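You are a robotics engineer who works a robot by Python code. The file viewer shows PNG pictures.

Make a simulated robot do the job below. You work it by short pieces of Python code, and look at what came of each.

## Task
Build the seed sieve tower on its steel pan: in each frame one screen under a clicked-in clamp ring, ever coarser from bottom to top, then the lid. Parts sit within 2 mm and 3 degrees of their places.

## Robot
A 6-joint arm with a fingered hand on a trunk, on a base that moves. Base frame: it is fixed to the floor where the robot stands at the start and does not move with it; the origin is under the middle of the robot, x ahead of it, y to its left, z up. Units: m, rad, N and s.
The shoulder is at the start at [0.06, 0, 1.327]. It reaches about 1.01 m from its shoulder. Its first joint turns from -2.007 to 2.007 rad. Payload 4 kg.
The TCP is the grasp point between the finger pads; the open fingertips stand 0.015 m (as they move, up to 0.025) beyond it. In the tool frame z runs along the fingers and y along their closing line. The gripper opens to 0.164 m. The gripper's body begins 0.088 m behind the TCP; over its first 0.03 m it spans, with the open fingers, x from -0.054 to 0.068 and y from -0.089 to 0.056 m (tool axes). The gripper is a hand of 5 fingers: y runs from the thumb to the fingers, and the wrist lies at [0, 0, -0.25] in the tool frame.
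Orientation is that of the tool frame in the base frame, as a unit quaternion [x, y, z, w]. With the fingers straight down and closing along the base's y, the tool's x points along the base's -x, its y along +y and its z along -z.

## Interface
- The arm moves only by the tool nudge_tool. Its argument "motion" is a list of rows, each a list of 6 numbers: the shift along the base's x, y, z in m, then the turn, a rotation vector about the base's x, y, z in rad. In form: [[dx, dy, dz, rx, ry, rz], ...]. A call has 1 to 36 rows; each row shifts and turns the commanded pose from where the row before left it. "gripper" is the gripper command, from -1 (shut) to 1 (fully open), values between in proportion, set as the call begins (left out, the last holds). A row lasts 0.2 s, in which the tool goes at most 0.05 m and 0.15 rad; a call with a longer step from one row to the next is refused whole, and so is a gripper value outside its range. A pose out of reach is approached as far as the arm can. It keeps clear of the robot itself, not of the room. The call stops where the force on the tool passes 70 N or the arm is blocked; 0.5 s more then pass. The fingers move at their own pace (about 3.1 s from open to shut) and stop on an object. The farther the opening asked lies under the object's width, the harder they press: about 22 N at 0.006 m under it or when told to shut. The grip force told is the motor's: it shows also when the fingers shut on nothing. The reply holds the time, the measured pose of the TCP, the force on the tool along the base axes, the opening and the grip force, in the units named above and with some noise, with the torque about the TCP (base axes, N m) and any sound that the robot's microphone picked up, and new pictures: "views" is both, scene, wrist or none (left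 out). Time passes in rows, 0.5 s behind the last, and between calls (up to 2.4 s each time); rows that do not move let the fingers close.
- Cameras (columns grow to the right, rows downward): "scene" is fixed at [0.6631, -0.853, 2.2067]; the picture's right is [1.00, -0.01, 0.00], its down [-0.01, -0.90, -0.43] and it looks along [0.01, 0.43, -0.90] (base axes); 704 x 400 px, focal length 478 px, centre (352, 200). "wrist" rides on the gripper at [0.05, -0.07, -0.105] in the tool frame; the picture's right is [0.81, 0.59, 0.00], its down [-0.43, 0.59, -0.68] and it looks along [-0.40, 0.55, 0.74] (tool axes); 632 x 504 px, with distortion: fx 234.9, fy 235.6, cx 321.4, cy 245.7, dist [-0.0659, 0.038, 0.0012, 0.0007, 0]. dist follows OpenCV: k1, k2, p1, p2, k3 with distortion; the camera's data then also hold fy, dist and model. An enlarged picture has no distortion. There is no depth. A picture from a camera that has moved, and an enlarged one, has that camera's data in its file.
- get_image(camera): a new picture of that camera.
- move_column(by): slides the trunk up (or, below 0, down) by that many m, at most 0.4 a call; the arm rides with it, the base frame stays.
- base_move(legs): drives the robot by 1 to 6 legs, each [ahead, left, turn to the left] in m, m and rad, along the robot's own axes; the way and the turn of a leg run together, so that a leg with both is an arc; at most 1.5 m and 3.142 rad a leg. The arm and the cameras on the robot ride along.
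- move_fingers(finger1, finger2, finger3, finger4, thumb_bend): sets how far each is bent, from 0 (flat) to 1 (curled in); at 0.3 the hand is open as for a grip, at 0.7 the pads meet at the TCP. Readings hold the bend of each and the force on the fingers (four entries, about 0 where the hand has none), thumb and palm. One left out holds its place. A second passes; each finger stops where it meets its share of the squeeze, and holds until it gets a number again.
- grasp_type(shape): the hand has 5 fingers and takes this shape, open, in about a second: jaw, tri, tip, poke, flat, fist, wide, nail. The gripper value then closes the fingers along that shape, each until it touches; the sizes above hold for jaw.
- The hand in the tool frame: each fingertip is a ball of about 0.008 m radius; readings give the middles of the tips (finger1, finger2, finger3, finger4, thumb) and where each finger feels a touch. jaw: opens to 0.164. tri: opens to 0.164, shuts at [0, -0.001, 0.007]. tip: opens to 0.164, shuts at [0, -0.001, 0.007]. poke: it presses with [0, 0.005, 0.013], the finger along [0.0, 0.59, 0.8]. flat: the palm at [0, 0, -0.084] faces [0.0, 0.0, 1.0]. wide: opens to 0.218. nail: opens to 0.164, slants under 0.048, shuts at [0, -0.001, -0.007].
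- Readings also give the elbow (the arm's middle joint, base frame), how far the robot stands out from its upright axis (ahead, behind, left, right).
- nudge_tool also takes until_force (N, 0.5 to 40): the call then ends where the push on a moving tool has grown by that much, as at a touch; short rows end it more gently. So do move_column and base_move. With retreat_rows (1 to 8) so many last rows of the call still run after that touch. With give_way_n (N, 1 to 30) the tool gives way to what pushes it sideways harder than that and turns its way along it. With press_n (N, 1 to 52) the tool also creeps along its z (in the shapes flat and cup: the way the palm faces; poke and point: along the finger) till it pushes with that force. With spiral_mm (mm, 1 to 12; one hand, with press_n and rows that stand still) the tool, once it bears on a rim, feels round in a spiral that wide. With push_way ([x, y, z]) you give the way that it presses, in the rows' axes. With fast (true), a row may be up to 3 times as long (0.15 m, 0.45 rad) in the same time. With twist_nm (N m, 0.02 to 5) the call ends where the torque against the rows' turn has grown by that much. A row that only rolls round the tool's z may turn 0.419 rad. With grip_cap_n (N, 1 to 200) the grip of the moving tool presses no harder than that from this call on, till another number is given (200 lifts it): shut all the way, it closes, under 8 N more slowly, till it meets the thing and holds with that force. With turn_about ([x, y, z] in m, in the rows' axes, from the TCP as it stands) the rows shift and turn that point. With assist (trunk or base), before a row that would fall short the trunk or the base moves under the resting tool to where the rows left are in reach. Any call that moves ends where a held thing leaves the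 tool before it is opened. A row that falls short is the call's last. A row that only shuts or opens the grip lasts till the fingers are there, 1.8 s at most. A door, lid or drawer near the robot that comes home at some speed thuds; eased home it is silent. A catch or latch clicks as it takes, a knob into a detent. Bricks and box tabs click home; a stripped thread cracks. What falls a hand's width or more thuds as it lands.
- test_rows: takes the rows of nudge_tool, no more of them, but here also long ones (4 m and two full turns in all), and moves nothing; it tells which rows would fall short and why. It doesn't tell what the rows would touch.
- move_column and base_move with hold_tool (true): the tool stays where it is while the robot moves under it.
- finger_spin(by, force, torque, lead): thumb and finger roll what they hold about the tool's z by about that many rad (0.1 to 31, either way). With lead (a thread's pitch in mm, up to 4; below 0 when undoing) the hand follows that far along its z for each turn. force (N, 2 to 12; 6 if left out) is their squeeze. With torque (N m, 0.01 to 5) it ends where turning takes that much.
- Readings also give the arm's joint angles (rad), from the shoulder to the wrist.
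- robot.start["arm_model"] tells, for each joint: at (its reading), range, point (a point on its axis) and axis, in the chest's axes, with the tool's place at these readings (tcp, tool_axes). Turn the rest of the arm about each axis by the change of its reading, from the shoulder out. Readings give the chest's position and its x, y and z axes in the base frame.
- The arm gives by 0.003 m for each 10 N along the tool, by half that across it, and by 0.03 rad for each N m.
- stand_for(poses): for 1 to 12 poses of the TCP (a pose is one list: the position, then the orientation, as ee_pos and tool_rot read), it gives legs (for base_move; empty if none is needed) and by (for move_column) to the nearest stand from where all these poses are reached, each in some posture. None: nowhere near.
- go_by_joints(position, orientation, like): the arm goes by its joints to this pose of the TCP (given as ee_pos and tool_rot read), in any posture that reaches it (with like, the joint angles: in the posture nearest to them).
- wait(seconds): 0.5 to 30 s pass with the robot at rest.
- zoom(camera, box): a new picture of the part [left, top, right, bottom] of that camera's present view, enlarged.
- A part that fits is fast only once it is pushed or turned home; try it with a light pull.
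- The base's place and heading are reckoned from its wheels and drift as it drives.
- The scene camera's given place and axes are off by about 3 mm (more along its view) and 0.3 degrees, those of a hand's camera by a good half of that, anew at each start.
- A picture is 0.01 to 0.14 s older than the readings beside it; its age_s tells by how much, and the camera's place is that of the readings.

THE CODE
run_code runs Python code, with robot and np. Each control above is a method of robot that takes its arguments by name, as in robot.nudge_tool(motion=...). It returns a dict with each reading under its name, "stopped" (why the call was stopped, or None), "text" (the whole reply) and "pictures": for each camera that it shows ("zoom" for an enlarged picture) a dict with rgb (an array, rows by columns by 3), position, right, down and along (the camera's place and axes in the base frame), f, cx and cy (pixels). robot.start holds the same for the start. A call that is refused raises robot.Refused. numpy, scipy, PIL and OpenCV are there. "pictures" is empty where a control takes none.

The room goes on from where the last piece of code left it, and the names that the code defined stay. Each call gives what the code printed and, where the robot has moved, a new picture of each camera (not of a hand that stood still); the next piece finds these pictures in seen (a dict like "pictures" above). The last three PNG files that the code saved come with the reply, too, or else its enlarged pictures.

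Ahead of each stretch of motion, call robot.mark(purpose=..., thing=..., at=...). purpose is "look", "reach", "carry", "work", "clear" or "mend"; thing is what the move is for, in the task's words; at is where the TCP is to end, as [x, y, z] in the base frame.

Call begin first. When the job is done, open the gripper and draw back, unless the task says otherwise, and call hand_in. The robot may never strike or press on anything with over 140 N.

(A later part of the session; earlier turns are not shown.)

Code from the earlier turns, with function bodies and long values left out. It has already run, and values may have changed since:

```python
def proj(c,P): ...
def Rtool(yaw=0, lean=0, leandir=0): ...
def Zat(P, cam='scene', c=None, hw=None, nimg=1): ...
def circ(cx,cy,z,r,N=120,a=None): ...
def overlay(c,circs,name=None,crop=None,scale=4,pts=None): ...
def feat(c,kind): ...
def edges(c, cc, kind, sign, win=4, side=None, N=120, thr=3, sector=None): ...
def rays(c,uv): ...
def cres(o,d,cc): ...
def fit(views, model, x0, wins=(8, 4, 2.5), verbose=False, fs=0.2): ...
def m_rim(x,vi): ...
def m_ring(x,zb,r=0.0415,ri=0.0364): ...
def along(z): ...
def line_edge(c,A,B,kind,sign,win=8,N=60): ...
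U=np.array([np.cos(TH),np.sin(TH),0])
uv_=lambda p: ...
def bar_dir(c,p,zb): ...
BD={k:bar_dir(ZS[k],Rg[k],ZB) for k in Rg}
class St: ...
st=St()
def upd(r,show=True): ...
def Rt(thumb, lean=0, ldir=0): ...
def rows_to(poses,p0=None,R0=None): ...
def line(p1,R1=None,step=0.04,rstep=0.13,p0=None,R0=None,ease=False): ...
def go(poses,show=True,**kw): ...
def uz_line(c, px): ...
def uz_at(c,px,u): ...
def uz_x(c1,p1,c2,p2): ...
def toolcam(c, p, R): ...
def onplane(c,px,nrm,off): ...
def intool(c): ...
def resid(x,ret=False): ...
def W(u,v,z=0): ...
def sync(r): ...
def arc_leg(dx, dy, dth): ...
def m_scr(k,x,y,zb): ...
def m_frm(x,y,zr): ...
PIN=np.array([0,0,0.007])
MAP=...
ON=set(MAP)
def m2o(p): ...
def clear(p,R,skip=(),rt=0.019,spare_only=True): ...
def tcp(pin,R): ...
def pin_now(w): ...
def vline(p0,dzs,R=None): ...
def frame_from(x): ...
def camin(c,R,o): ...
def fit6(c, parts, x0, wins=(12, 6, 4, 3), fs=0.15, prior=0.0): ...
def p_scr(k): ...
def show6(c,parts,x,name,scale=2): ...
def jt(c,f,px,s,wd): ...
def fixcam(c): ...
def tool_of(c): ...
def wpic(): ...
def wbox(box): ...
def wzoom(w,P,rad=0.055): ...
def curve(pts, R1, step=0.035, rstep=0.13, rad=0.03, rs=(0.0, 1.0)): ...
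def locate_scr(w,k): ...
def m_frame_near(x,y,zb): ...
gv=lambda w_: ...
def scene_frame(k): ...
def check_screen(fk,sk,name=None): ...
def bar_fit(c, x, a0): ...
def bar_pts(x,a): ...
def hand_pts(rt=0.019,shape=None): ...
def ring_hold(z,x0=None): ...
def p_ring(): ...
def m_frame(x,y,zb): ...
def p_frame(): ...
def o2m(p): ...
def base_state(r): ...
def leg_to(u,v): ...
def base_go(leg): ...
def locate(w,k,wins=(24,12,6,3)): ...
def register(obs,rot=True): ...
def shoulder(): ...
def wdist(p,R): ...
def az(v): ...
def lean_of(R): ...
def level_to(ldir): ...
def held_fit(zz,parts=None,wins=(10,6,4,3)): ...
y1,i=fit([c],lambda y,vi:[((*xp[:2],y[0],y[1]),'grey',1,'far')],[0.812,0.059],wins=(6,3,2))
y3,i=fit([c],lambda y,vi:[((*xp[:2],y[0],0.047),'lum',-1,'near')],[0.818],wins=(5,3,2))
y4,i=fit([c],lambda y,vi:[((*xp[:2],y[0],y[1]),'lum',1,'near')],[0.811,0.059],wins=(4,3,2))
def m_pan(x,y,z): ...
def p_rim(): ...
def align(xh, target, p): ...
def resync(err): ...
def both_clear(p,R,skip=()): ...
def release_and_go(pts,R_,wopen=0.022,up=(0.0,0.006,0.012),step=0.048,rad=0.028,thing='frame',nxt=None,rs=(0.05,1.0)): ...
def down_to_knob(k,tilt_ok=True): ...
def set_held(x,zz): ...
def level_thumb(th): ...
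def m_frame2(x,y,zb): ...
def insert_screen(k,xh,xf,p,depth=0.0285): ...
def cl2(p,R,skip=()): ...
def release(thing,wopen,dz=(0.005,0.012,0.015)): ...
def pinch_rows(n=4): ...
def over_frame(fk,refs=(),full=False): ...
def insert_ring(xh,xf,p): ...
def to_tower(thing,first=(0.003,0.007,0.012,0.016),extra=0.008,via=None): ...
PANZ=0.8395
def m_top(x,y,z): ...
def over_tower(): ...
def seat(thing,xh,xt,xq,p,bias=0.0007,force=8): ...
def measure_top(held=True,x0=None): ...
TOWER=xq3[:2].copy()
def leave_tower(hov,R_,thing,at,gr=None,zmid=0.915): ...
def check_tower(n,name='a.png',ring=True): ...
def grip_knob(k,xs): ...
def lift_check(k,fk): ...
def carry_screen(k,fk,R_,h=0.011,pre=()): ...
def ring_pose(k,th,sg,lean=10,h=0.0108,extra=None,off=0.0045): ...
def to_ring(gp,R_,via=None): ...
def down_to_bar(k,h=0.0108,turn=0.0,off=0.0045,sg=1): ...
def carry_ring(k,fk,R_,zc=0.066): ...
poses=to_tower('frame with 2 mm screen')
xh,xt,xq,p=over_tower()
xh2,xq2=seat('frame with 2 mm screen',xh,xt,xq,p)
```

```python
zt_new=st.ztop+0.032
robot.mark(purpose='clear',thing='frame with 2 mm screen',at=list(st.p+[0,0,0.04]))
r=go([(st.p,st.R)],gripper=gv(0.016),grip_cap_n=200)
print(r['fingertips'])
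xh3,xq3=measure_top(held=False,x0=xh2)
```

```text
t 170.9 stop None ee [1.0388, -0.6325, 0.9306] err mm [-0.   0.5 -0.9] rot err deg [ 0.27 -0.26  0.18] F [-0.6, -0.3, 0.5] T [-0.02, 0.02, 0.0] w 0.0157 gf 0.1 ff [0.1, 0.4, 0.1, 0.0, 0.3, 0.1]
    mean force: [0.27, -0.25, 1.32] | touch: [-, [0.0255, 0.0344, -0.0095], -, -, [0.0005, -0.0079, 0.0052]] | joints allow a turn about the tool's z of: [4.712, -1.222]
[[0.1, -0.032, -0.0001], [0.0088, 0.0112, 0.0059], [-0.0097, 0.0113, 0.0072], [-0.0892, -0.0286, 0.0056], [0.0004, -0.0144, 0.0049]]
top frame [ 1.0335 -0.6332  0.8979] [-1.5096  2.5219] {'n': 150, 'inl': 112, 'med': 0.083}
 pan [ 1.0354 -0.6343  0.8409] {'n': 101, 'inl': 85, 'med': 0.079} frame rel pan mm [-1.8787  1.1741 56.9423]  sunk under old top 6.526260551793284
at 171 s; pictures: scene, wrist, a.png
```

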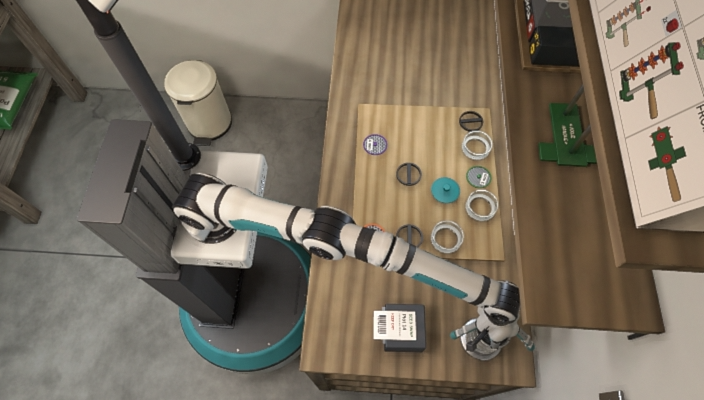

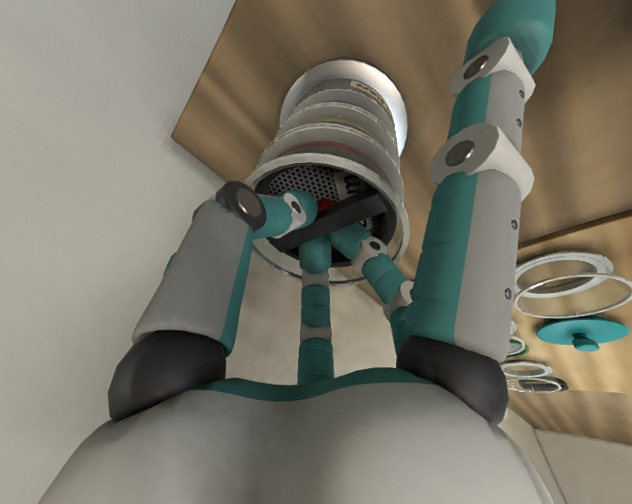

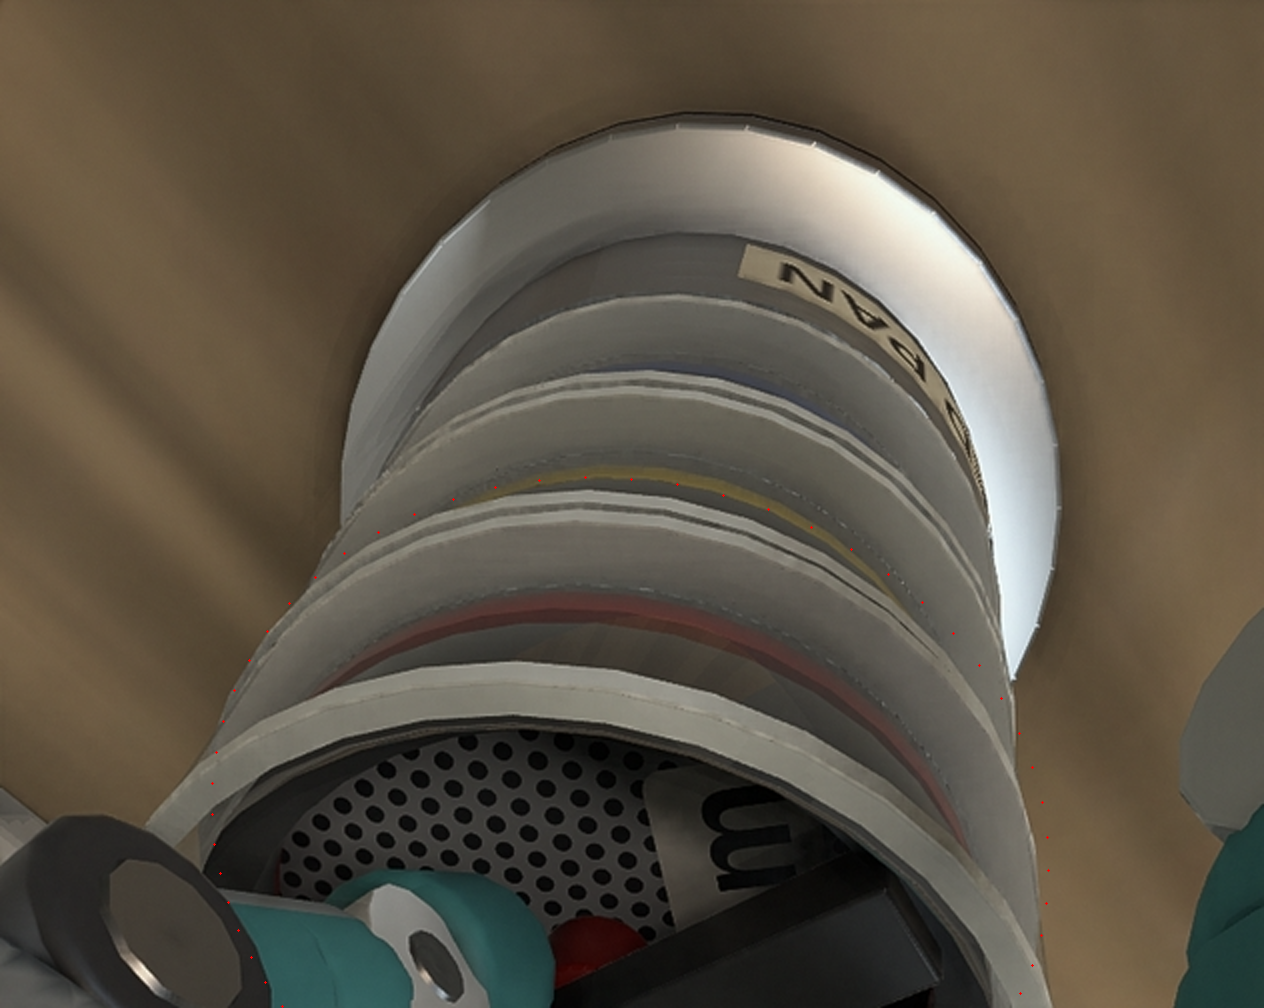

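```python
def stack_fit(n,box=None,name='a.png',scale=2):
    w=wpic(); q=proj(w,np.r_[circ(*TOWER,PANZ-0.033,0.066,N=24),circ(*TOWER,PANZ+0.032*n,0.052,N=24)])
    zp=wbox(box or [int(q[:,0].min())-4,int(q[:,1].min())-4,int(q[:,0].max())+4,int(min(q[:,1].max(),235))])
    xq,i=fit([zp],lambda x,vi:m_pan(*x),[*TOWER,PANZ],wins=(14,8,4,3)); print(' pan',xq,i)
    cs=[]; x=xq[:2]; out=[]
    for j in range(1,n+1):
        zt=xq[2]+0.0009+0.032*j
        mod=lambda x,vi:[((x[0],x[1],zt,0.0441),'white',-1,'near'),((x[0],x[1],zt-0.0025,0.0471),'white',1,'near')]
        if j<n: mod=lambda x,vi:[((x[0],x[1],zt-0.0025,0.0471),'white',1,'near')]
        x,i=fit([zp],mod,x,wins=(7,4,3)); print(j,'rim rel pan',(x-xq[:2])*1000,i); cs+=[m[0] for m in mod(x,0)]; out.append(x-xq[:2])
    overlay(zp,cs+[m[0] for m in m_pan(*xq)][:2],name,scale=scale)
    return zp,xq,out
zp,xq,out=stack_fit(3)
print(y4,y3,y1)
```

```text
pan [ 1.0355 -0.6343  0.8408] {'n': 102, 'inl': 85, 'med': 0.09}
1 rim rel pan [-0.3461  0.8599] {'n': 33, 'inl': 32, 'med': 0.042}
2 rim rel pan [-0.0768  1.2422] {'n': 35, 'inl': 35, 'med': 0.028}
3 rim rel pan [-0.4345  1.9952] {'n': 69, 'inl': 68, 'med': 0.057}
[0.8121 0.058 ] [0.8159] [0.8124 0.0577]
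at 171 s; pictures: a.png
```

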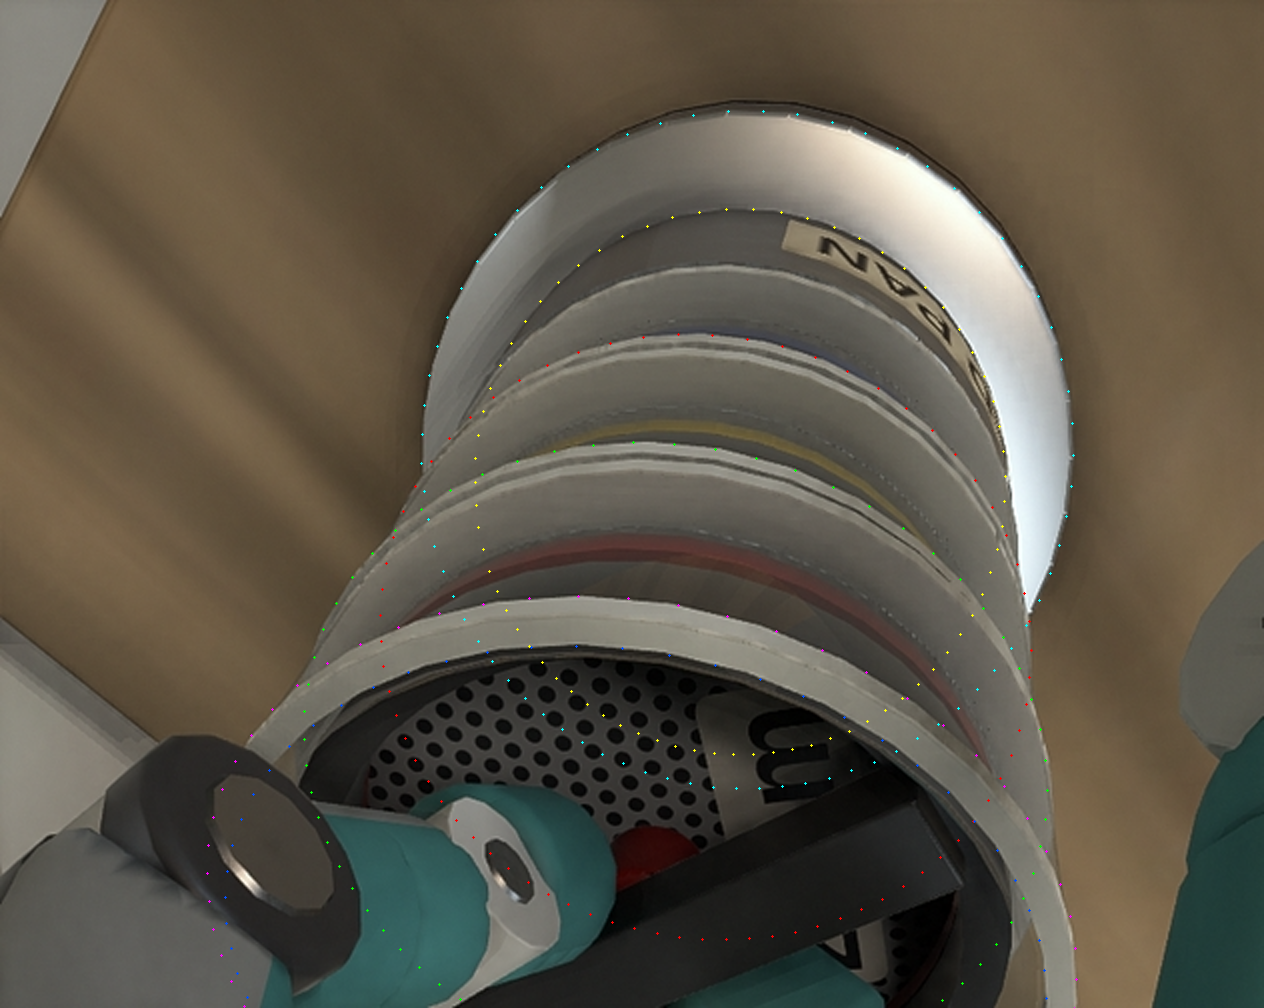

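```python
print({k:np.round(uv_(MAP[k]),3) for k in ON}, BD, U, st.T)
```

```text
{'f3': array([0.518, 0.043]), 'pan': array([ 0.508, -0.588]), 'f6': array([ 0.411, -0.294]), 'r4': array([ 0.293, -0.074]), 'r5': array([ 0.298, -0.297]), 's6': array([ 0.184, -0.299]), 'f5': array([ 0.522, -0.18 ]), 'lid': array([ 0.412, -0.126]), 'r2': array([0.506, 0.15 ]), 's3': array([ 0.523, -0.067]), 's4': array([0.177, 0.035])} {'r1': np.float64(1.4922565104551517), 'r2': np.float64(0.08290313946973066), 'r3': np.float64(2.9408797896104453), 'r4': np.float64(1.5184364492350666), 'r5': np.float64(1.5184364492350666), 'r6': np.float64(1.2740903539558606)} [ 0.9968 -0.0799  0.    ] [ 0.0042 -0.0027 -0.0134]
at 171 s; pictures: none, as the robot has not moved
```

```python
leg=leg_to(-0.313,-0.03); print(leg)
h=st.r['robot x, y, heading'][2]; dB=np.array([np.cos(h)*leg[0]-np.sin(h)*leg[1],np.sin(h)*leg[0]+np.cos(h)*leg[1],0]); print(dB)
uaz=az(U)+np.degrees(st.T[2]); print('u az',uaz)
for th in (-105,-115,-120,-125,-130,-135):
  for ln in (3,4,5):
    R_=Rt(th,ln,uaz); gp=np.r_[m2o(MAP['s3']),st.zb+0.0075]-R_.apply(PIN); fp=np.r_[m2o(MAP['f3']),st.zb+0.0165]-R_.apply(PIN)
    print(th,ln,'wd',round(wdist(gp-dB,R_),4),round(wdist(fp-dB,R_),4),round(wdist(fp-dB+[0,0,0.05],R_),4),cl2(gp,R_,('s3',)),cl2(fp,R_,('s3','f3')))
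gp,R_=ring_pose('r2',np.degrees(BD['r2']+st.T[2])-90,1,lean=10.5); print(wdist(gp-dB,R_),cl2(gp,R_,('r2',)))
```

```text
[0.002417194648488935, 0.33269919591334274, 0.0]
[0.0333 0.331  0.    ]
u az -5.354053332157873
-105 3 wd 0.759 0.7553 0.7542 [('lid', -2), ('lid', -8)] [('r4', 97), ('r2', 96)]
-105 4 wd 0.7546 0.7509 0.7497 [('lid', -4), ('lid', -8)] [('r4', 97), ('r2', 96)]
-105 5 wd 0.7502 0.7465 0.7453 [('lid', -6), ('lid', -8)] [('r4', 97), ('r2', 96)]
-115 3 wd 0.759 0.7553 0.7542 [('lid', 9), ('lid', 7)] [('r2', 95), ('r2', 85)]
-115 4 wd 0.7546 0.7509 0.7497 [('lid', 8), ('lid', 7)] [('r2', 95), ('r2', 85)]
-115 5 wd 0.7502 0.7465 0.7453 [('lid', 8), ('lid', 7)] [('r2', 95), ('r2', 85)]
-120 3 wd 0.759 0.7553 0.7542 [('lid', 18), ('lid', 16)] [('r2', 89), ('r2', 79)]
-120 4 wd 0.7546 0.7509 0.7497 [('lid', 18), ('lid', 16)] [('r2', 89), ('r2', 79)]
-120 5 wd 0.7502 0.7465 0.7453 [('lid', 18), ('lid', 16)] [('r2', 89), ('r2', 78)]
-125 3 wd 0.759 0.7553 0.7542 [('f5', 24), ('f5', 20)] [('r2', 83), ('r2', 72)]
-125 4 wd 0.7546 0.7509 0.7497 [('f5', 23), ('f5', 20)] [('r2', 82), ('r2', 72)]
-125 5 wd 0.7502 0.7465 0.7453 [('f5', 23), ('f5', 20)] [('r2', 82), ('r2', 72)]
-130 3 wd 0.759 0.7553 0.7542 [('f5', 15), ('f5', 13)] [('r2', 76), ('r2', 65)]
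-130 4 wd 0.7546 0.7509 0.7497 [('f5', 15), ('f5', 12)] [('r2', 75), ('r2', 65)]
-130 5 wd 0.7502 0.7465 0.7453 [('f5', 14), ('f5', 12)] [('r2', 75), ('r2', 65)]
-135 3 wd 0.759 0.7553 0.7542 [('f5', 6), ('f5', 5)] [('r2', 68), ('r2', 58)]
-135 4 wd 0.7546 0.7509 0.7497 [('f5', 6), ('f5', 4)] [('r2', 68), ('r2', 58)]
-135 5 wd 0.7502 0.7465 0.7453 [('f5', 5), ('f5', 4)] [('r2', 68), ('r2', 57)]
0.7341165455366746 [('f3', 60), ('f3', 54)]
at 171 s; pictures: none, as the robot has not moved
```

```python
st.ztop=zt_new
td=st.R.apply([0,-1,0])*[1,1,0]; td/=np.linalg.norm(td)
R_=Rt(-124,4.2,uaz); gp=np.r_[m2o(MAP['s3']),st.zb+0.0075]-R_.apply(PIN)
pre=np.r_[(gp-dB)[:2],0.905]
p0=st.p.copy()
up=[(p0+td*0.002+[0,0,0.002],st.R),(p0+td*0.003+[0,0,0.010],st.R),(p0+td*0.003+[0,0,0.024],st.R)]
st.p=up[-1][0]; st.spare='park'
dirn=(pre-st.p)*[1,1,0]; dirn/=np.linalg.norm(dirn)
poses=up+curve([st.p+[0,0,0.022]+dirn*0.004,st.p+dirn*0.11+[0,0,0.02]-U*0.004,pre],R_,step=0.04,rad=0.015,rs=(0.2,1)); st.p=p0
hp=np.array([h[1] for h in hand_pts(0.014)]); cl=[]
for p_,Rr in poses[3:]:
    P=p_+Rr.apply(hp); cl.append(np.hypot(np.clip(np.linalg.norm(P[:,:2]-TOWER,axis=1)-0.0472,0,None),np.clip(P[:,2]-st.ztop,0,None)).min()-0.0085)
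print(len(poses),np.round(np.array(cl)*1000),[round(wdist(*a),3) for a in poses])
print(max(uv_(o2m((p_+Rr.apply(hp))[np.argmax((p_+Rr.apply(hp))@U)][:2]))[0] for p_,Rr in poses))
print(robot.test_rows(motion=rows_to(poses))['text'].split('\n')[0])
```

```text
11 [18. 23. 25. 42. 56. 63. 76. 83.] [0.751, 0.751, 0.753, 0.753, 0.748, 0.745, 0.744, 0.744, 0.746, 0.749, 0.752]
0.616
every row is in reach
at 171 s; pictures: scene, wrist
```

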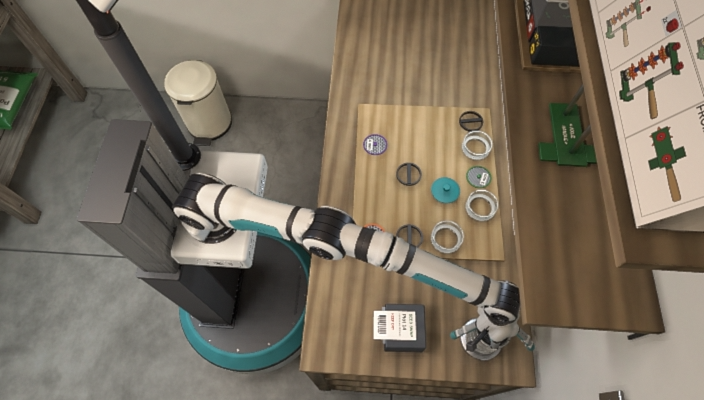

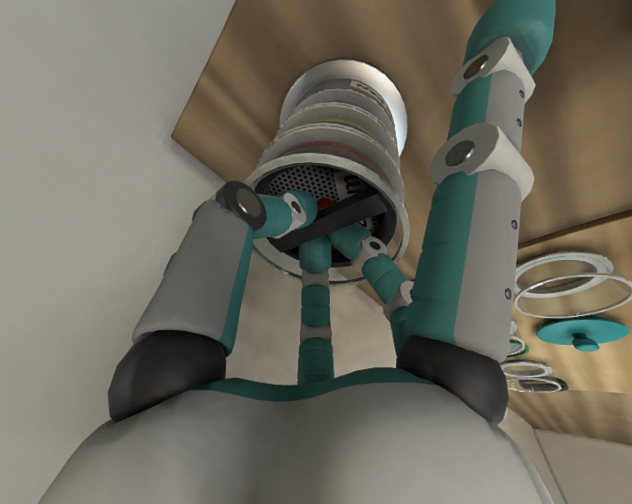

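```python
robot.mark(purpose='clear',thing='frame with 2 mm screen',at=list(pre))
r=go(poses); print(r['fingertips'],r['joint angles'])
st.spare='hold'; print(clear(st.p+dB*0.66,st.R,spare_only=False))
check_tower(3)
```

```text
t 173.6 stop None ee [1.0634, -0.4465, 0.9039] err mm [ 0.1  0.6 -1.1] rot err deg [-0.12 -0.22  0.03] F [-0.2, -0.8, 0.1] T [0.02, 0.01, -0.01] w 0.0153 gf 0.1 ff [0.1, 0.0, 0.1, 0.0, 0.0, 0.1]
    joints allow a turn about the tool's z of: [4.014, -1.745]
[[0.1128, -0.0355, -0.0114], [0.0097, 0.0136, 0.0075], [-0.0105, 0.0133, 0.0074], [-0.1132, -0.036, -0.0112], [0.0004, -0.0157, 0.007]] [0.052, 1.241, 0.0, 0.548, 0.003, 1.272, -1.121]
[('f5', 40), ('lid', 45), ('board', 74)]
pan moved mm [ 0.0161 -0.0189] {'n': 103, 'inl': 97, 'med': 0.074}
top rim rel pan mm [-0.1213  0.1822] {'n': 112, 'inl': 111, 'med': 0.128}
  free z [-1.1993 -0.4622  3.637 ] {'n': 112, 'inl': 112, 'med': 0.053}
ring top under rim mm 10.895783434539009 {'n': 60, 'inl': 60, 'med': 0.093}
at 174 s; pictures: scene, wrist, a.png
```

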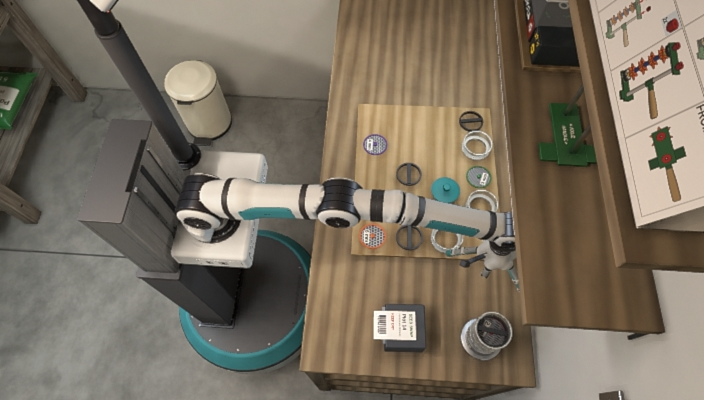

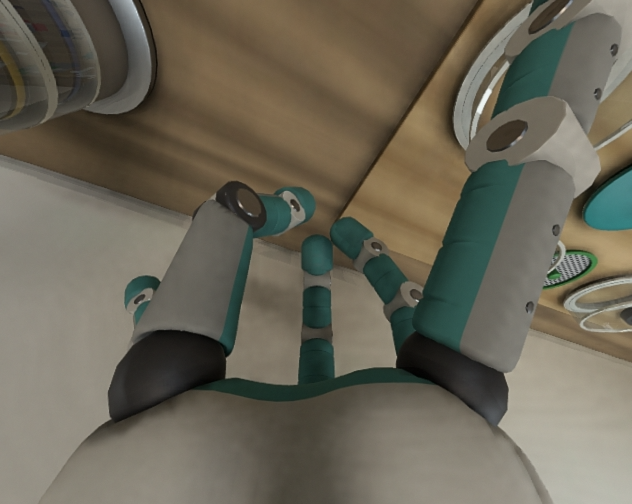

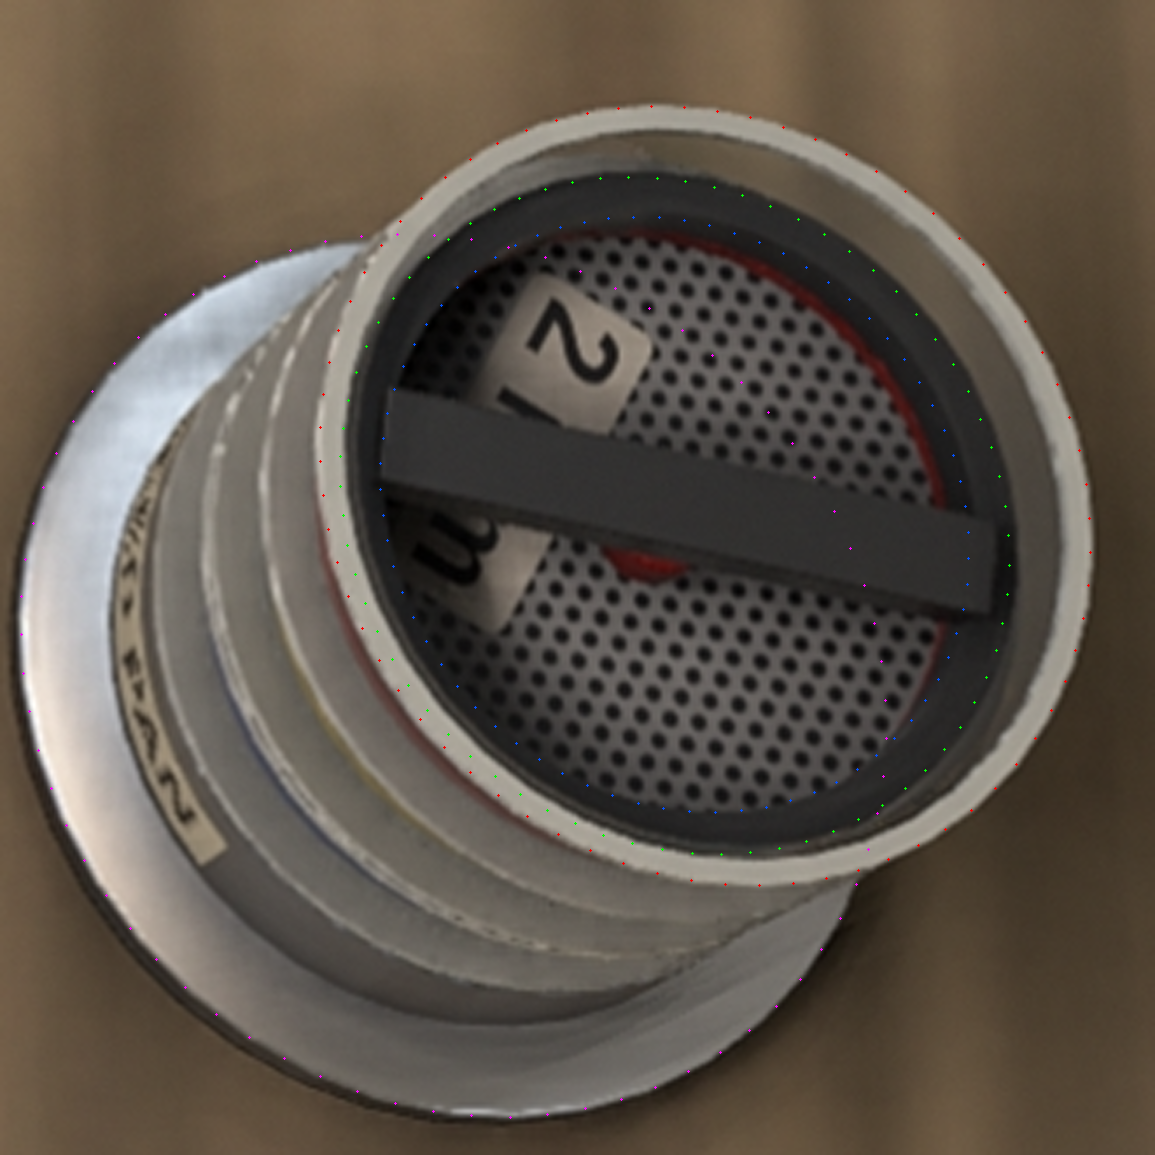

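```python
robot.mark(purpose='reach',thing='3 mm screen',at=list(gp))
r=base_go(leg)
w=wpic(); obs={}
for k in ['s3','f3','f5','r2','r4','f6']:
    try:
        x,i,z=locate(w,k,wins=(40,24,12,6,3)); print(k,x,i,(x[:2]-m2o(MAP[k]))*1000)
        if i['inl']>40 and i['inl']>0.6*i['n']: obs[k]=x
    except Exception as e: print(k,'fail',e)
print(base_state(st.r),uv_(base_state(st.r)[0]))
```

```text
t 176.1 stop None ee [1.0948, -0.1147, 0.9028] err mm [ 0.1  0.6 -1.1] rot err deg [ 0.   -0.25  0.18] F [-1.3, 0.2, 0.0] T [-0.01, 0.0, 0.0] w 0.0153 gf 0.1 ff [0.0, 0.0, 0.0, 0.0, 0.0, 0.0]
[0.2713, 0.0029, -0.1] [0.2749, 0.0036, 1.1261] [0.9954, -0.0957, -0.0026]
s3 [ 1.0967 -0.1127  0.8124] {'n': 103, 'inl': 102, 'med': 0.041} [-0.4149  3.4669]
f3 [ 1.1017 -0.0026  0.812 ] {'n': 141, 'inl': 137, 'med': 0.045} [0.1144 3.3409]
f5 [ 1.0847 -0.2252  0.813 ] {'n': 191, 'inl': 179, 'med': 0.081} [-0.9157  3.4496]
r2 [1.0925 0.0646 0.8407] {'n': 4, 'inl': 4, 'med': 0.046} [ -8.1349 -37.4451]
r4 fail need at least one array to concatenate
f6 fail need at least one array to concatenate
(array([ 0.2644, -0.0007]), np.float64(-0.0824305132209668)) [-0.3099 -0.0256]
at 176 s; pictures: scene, wrist, 388_zoom.png, 389_zoom.png, 390_zoom.png
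```

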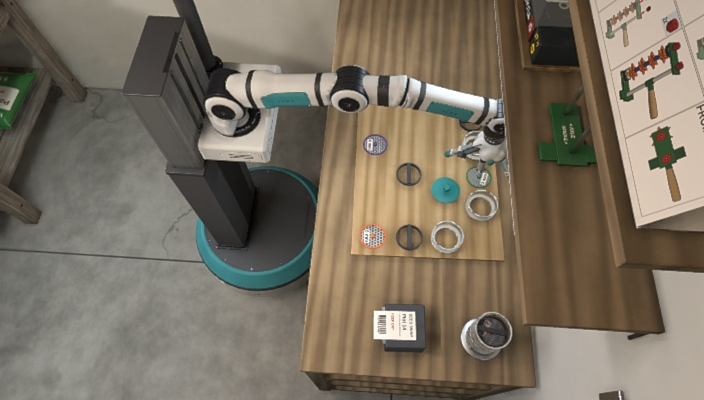

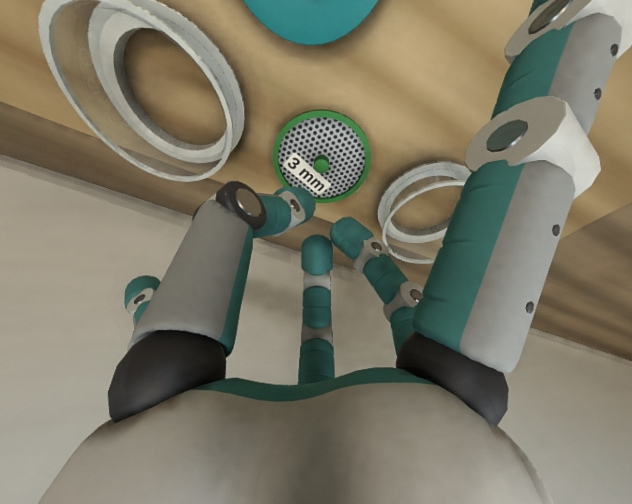

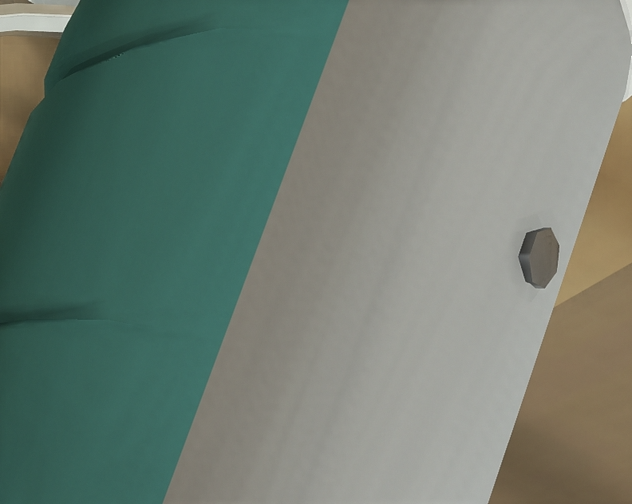

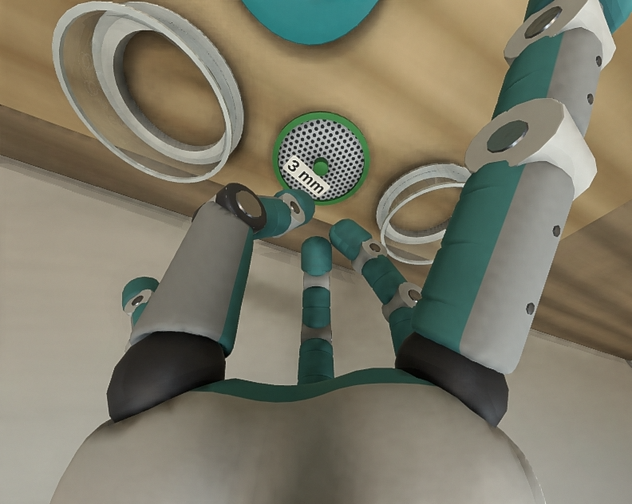

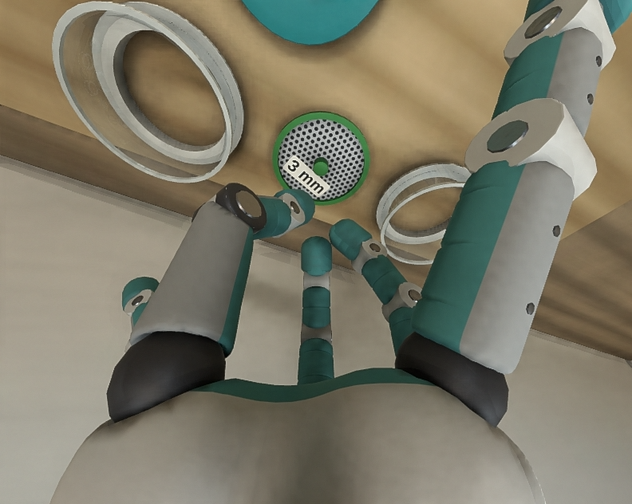

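```python
TOWER_M=o2m(TOWER); T_S=st.T.copy(); print(TOWER_M,MAP['pan'])
register(obs); st.zb=0.8122; st.zr=st.zb+0.0372
print(uv_(base_state(st.r)[0]))
R_=Rt(-124,3.6,az(np.r_[m2o(MAP['s3']),0]-shoulder())); gp=np.r_[m2o(MAP['s3']),st.zb+0.0075]-R_.apply(PIN)
print(wdist(gp,R_),cl2(gp,R_,('s3',)))
robot.mark(purpose='reach',thing='3 mm screen',at=list(gp))
st.spare='park'
r=go(line(gp+[0,0,0.03],R_,step=0.02),gripper=gv(0.023)); print(r['fingertips'],r['joint angles'])
xs=down_to_knob('s3')
```

```text
[ 1.0358 -0.6282] [ 1.0349 -0.6265]
T [ 0.0034  0.0023 -0.018 ] res [ 0.01 -0.06 -0.01  0.05  0.    0.01]
[-0.3094 -0.0327]
0.7561017587580701 [('lid', 25), ('f5', 22)]
t 177.9 stop None ee [1.0966, -0.1134, 0.8567] err mm [ 0.3 -0.7  0. ] rot err deg [ 0.17 -0.29  0.26] F [-0.9, 0.6, 0.6] T [-0.01, 0.01, -0.01] w 0.0221 gf 0.1 ff [0.0, 0.0, 0.0, 0.0, 0.1, 0.0]
    joints allow a turn about the tool's z of: [4.014, -1.745]
[[0.1128, -0.0355, -0.0114], [0.0114, 0.016, 0.0075], [-0.0116, 0.0164, 0.0069], [-0.1132, -0.036, -0.0112], [0.0002, -0.0199, 0.0072]] [0.049, 1.342, 0.0, 0.475, 0.005, 1.255, -1.127]
[ 1.0971 -0.1134  0.8113] {'n': 86, 'inl': 86, 'med': 0.039} tool [ 1.0967 -0.1126  0.8565] cmd [ 1.0963 -0.1127  0.8567]
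d [-0.0001 -0.0008 -0.0307]
t 180.6 stop stopped in row 10: the force on the tool changed by as much as was asked; the commanded pose now lies on the row's line, as far along as the tool got ee [1.0939, -0.1142, 0.8268] err mm [-2.3 -0.7  5.8] rot err deg [ 0.06 -0.26  0.25] F [0.4, -0.1, 1.4] T [-0.02, 0.01, 0.0] w 0.0226 gf 0.1 ff [0.0, 0.1, 0.1, 0.0, 1.4, 0.0]
    touch: [-, -, -, -, [0.0056, -0.0199, 0.017]] | joints allow a turn about the tool's z of: [4.014, -1.745] | stopped in row 10: the force on the tool changed by as much as was asked; the commanded pose now lies on the row's line, as far along as the tool got
[[0.1128, -0.0355, -0.0114], [0.0114, 0.016, 0.0075], [-0.0116, 0.0164, 0.0069], [-0.1132, -0.036, -0.0112], [-0.0003, -0.0187, 0.0057]]
screen in tool [-0.0005  0.0003  0.016 ] {'n': 80, 'inl': 79, 'med': 0.045}
at 181 s; pictures: scene, wrist, a.png
```

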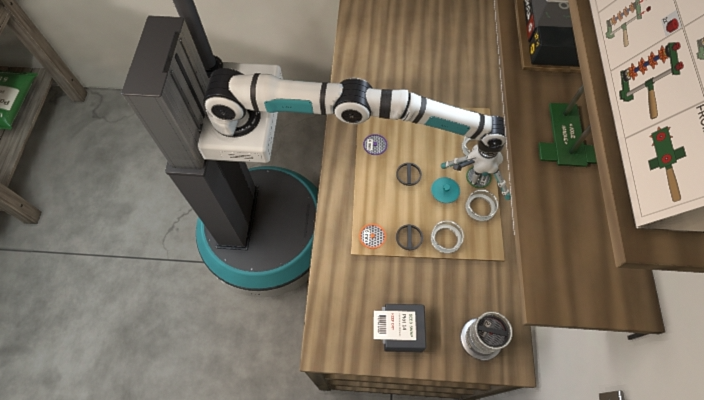

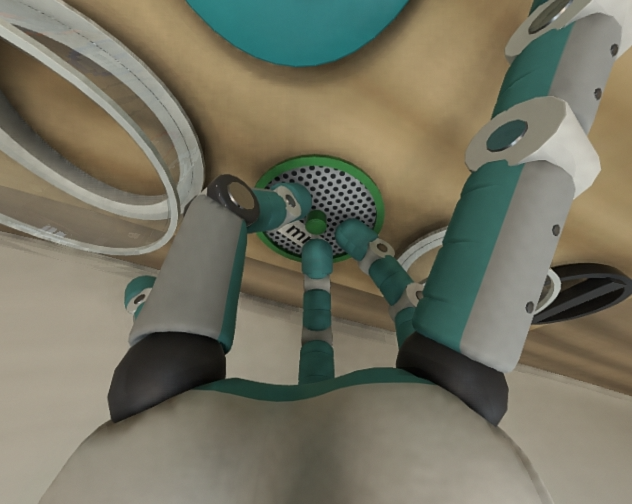

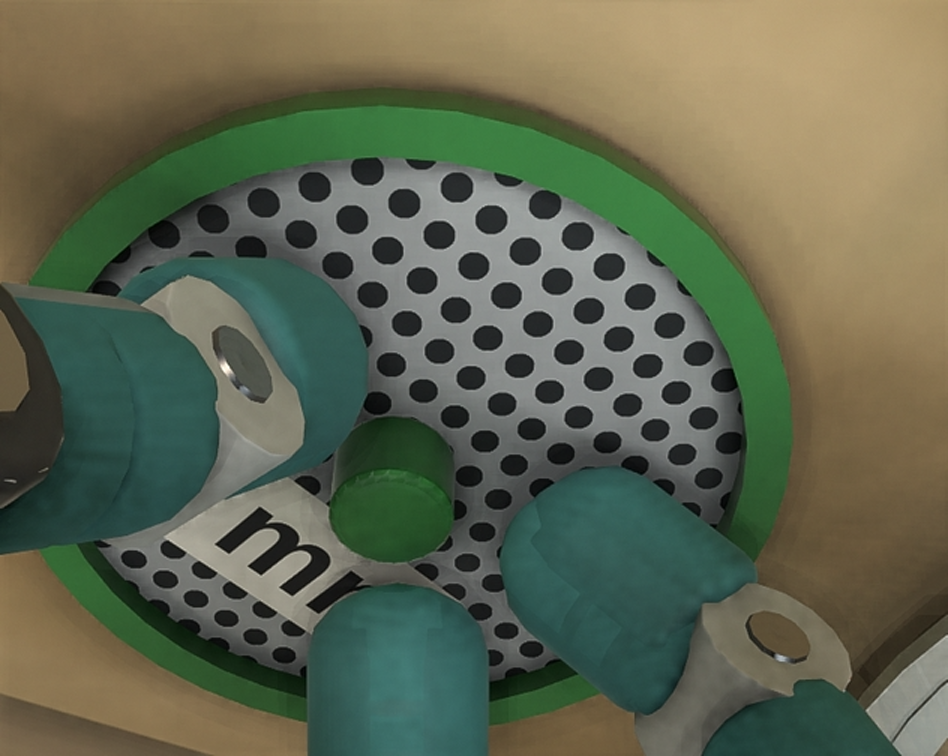

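```python
grip_knob('s3',xs)
print(st.r['finger forces'],st.r['grip_width'])
ff=st.r['finger forces']
if min(ff[1],ff[2],ff[4])>0.8: r=lift_check('s3','f3')
```

```text
t 182.1 stop None ee [1.0953, -0.1162, 0.8273] err mm [-0.9 -2.7  0.8] rot err deg [ 0.14 -0.4   0.26] F [0.1, -1.0, 3.2] T [-0.02, 0.03, 0.01] w 0.0092 gf 4.6 ff [0.0, 4.3, 3.7, 0.1, 6.7, 0.0]
    mean force: [0.54, -0.35, 3.62] | touch: [-, [0.0054, 0.0052, 0.0084], [-0.0043, 0.0044, 0.0072], -, [0.0014, -0.0082, 0.0088]] | joints allow a turn about the tool's z of: [4.014, -1.745]
[[0.1029, -0.0332, -0.0032], [0.0069, 0.0096, 0.0062], [-0.0075, 0.0103, 0.0072], [-0.1028, -0.033, -0.0032], [0.0009, -0.0117, 0.0061]]
screen in tool [0.0001 0.0002 0.0155] {'n': 76, 'inl': 75, 'med': 0.037}
[0.0, 4.3, 3.7, 0.1, 6.7, 0.0] 0.0092
t 183.0 stop None ee [1.094, -0.1138, 0.8382] err mm [-2.2 -0.3 -2.1] rot err deg [ 0.25 -0.43  0.26] F [0.3, -0.7, 0.3] T [0.01, -0.02, 0.0] w 0.0086 gf 4.4 ff [0.1, 2.7, 3.4, 0.0, 4.7, 0.1]
    touch: [-, [0.0041, 0.0053, 0.0069], [-0.0045, 0.005, 0.0077], -, [-0.0003, -0.0063, 0.007]] | joints allow a turn about the tool's z of: [4.014, -1.745]
[[0.0939, -0.0298, 0.0013], [0.008, 0.0102, 0.0071], [-0.0075, 0.0098, 0.0069], [-0.0938, -0.0302, 0.0027], [0.0009, -0.0117, 0.0061]]
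held [ 1.0955 -0.1132  0.8218] tilt [-0.05  0.02] in tool [0.0003 0.0004 0.0161] {'n': 188, 'inl': 175, 'med': 0.077}
at 183 s; pictures: scene, wrist, a.png
```

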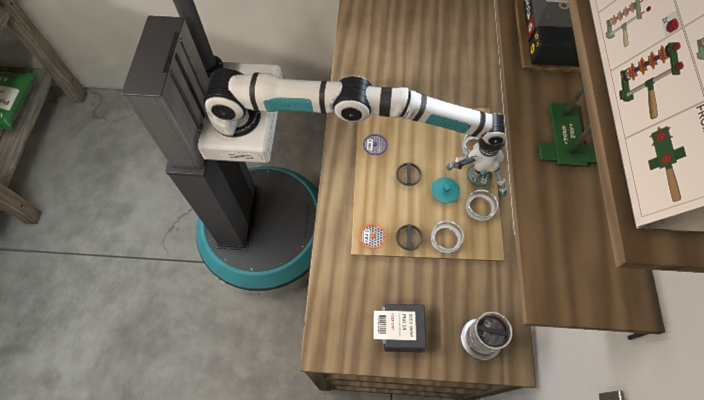

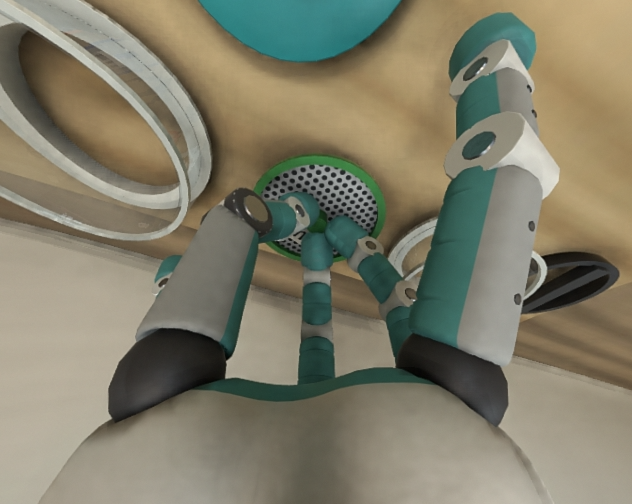

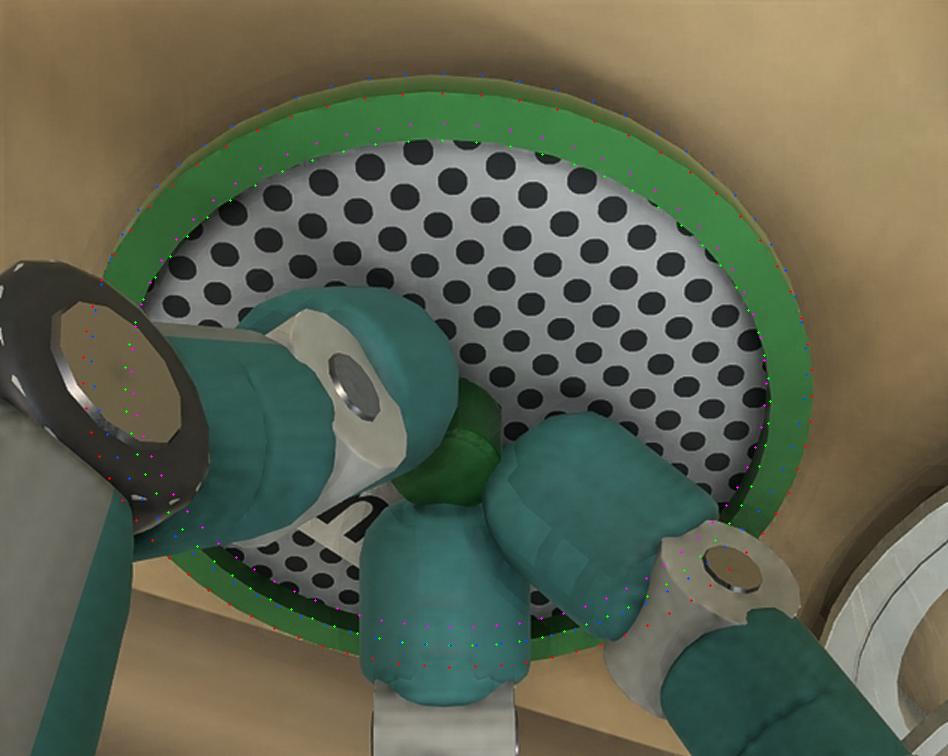

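```python
R_=level_to(az(np.r_[m2o(MAP['f3']),0]-shoulder()))
r=carry_screen('s3','f3',R_)
xh,xf,p=over_frame('f3',refs=('f5',))
```

```text
(3.8607487615088827, -0.023985938435372518) 0.7498109826104656
7 ('board', 23) [(11, 'f3'), (16, 'f3'), (19, 'f3')] 0.7548309634509559
t 185.0 stop None ee [1.0988, -0.0034, 0.8727] err mm [-1.9 -0.4 -3.8] rot err deg [ 0.08 -0.31  0.22] F [0.3, -0.5, 0.3] T [-0.02, 0.01, 0.02] w 0.0086 gf 5.6 ff [0.0, 2.8, 3.2, 0.0, 4.7, 0.0]
    touch: [-, [0.0039, 0.005, 0.007], [-0.0043, 0.0047, 0.0073], -, [0.0003, -0.0064, 0.0069]] | joints allow a turn about the tool's z of: [4.014, -1.92]
 via f5 [ 1.1015 -0.0037  0.8118] {'n': 17, 'inl': 17, 'med': 0.02}
held [ 1.1007 -0.0027  0.8587] tilt [-0.08 -0.25] in tool [0.0003 0.0004 0.0161] {'n': 186, 'inl': 170, 'med': 0.078}
 frame [ 1.1015 -0.0032  0.8122] {'n': 104, 'inl': 88, 'med': 0.135} offset mm [  0.7624  -0.5406 -46.4978]
at 185 s; pictures: scene, wrist, a.png
```

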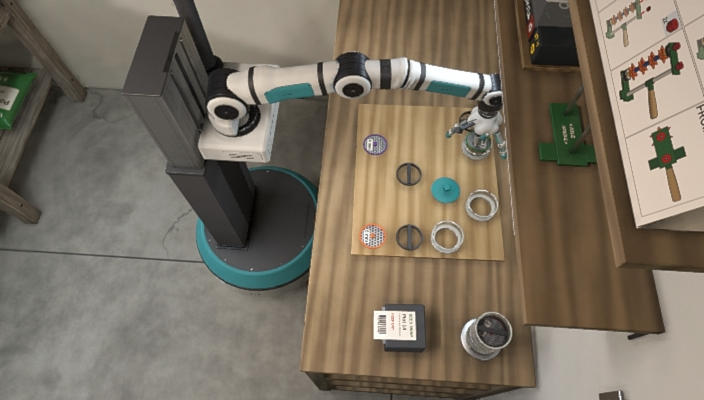

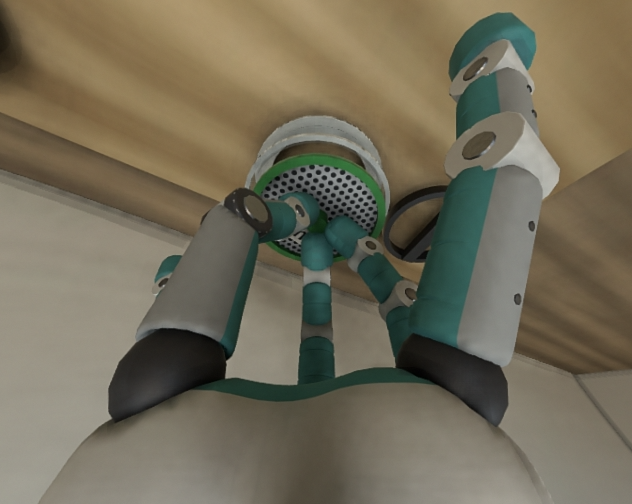

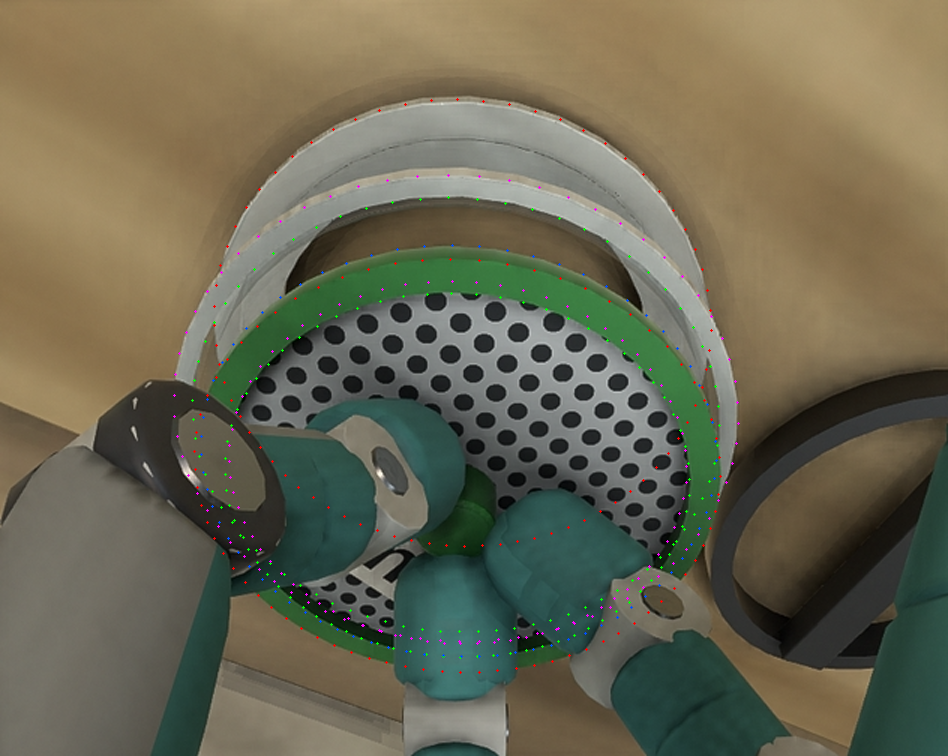

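```python
insert_screen('s3',xh,xf,p)
```

```text
wd 0.7516394719335516
t 189.0 stop stopped in row 17: the force on the tool changed by as much as was asked; the commanded pose now lies on the row's line, as far along as the tool got ee [1.1008, -0.0033, 0.8352] err mm [-0.7  0.3 -1.3] rot err deg [ 0.   -0.56  0.22] F [0.0, 0.7, 1.6] T [-0.04, -0.01, 0.01] w 0.0089 gf 4.8 ff [0.0, 3.3, 4.3, 0.1, 6.3, 0.0]
    touch: [-, [0.004, 0.0054, 0.0073], [-0.0048, 0.0049, 0.0084], -, [-0.0004, -0.0075, 0.0071]] | joints allow a turn about the tool's z of: [4.014, -1.92] | stopped in row 17: the force on the tool changed by as much as was asked; the commanded pose now lies on the row's line, as far along as the tool got
[[0.0925, -0.0303, 0.003], [0.0075, 0.0097, 0.0066], [-0.0075, 0.0098, 0.0069], [-0.0929, -0.0303, 0.0029], [0.0009, -0.0117, 0.0061]]
frame [ 1.1008 -0.0027  0.8115] {'n': 138, 'inl': 123, 'med': 0.095} screen rel frame [0.3903 0.3727 9.2678]
at 189 s; pictures: scene, wrist, a.png
```

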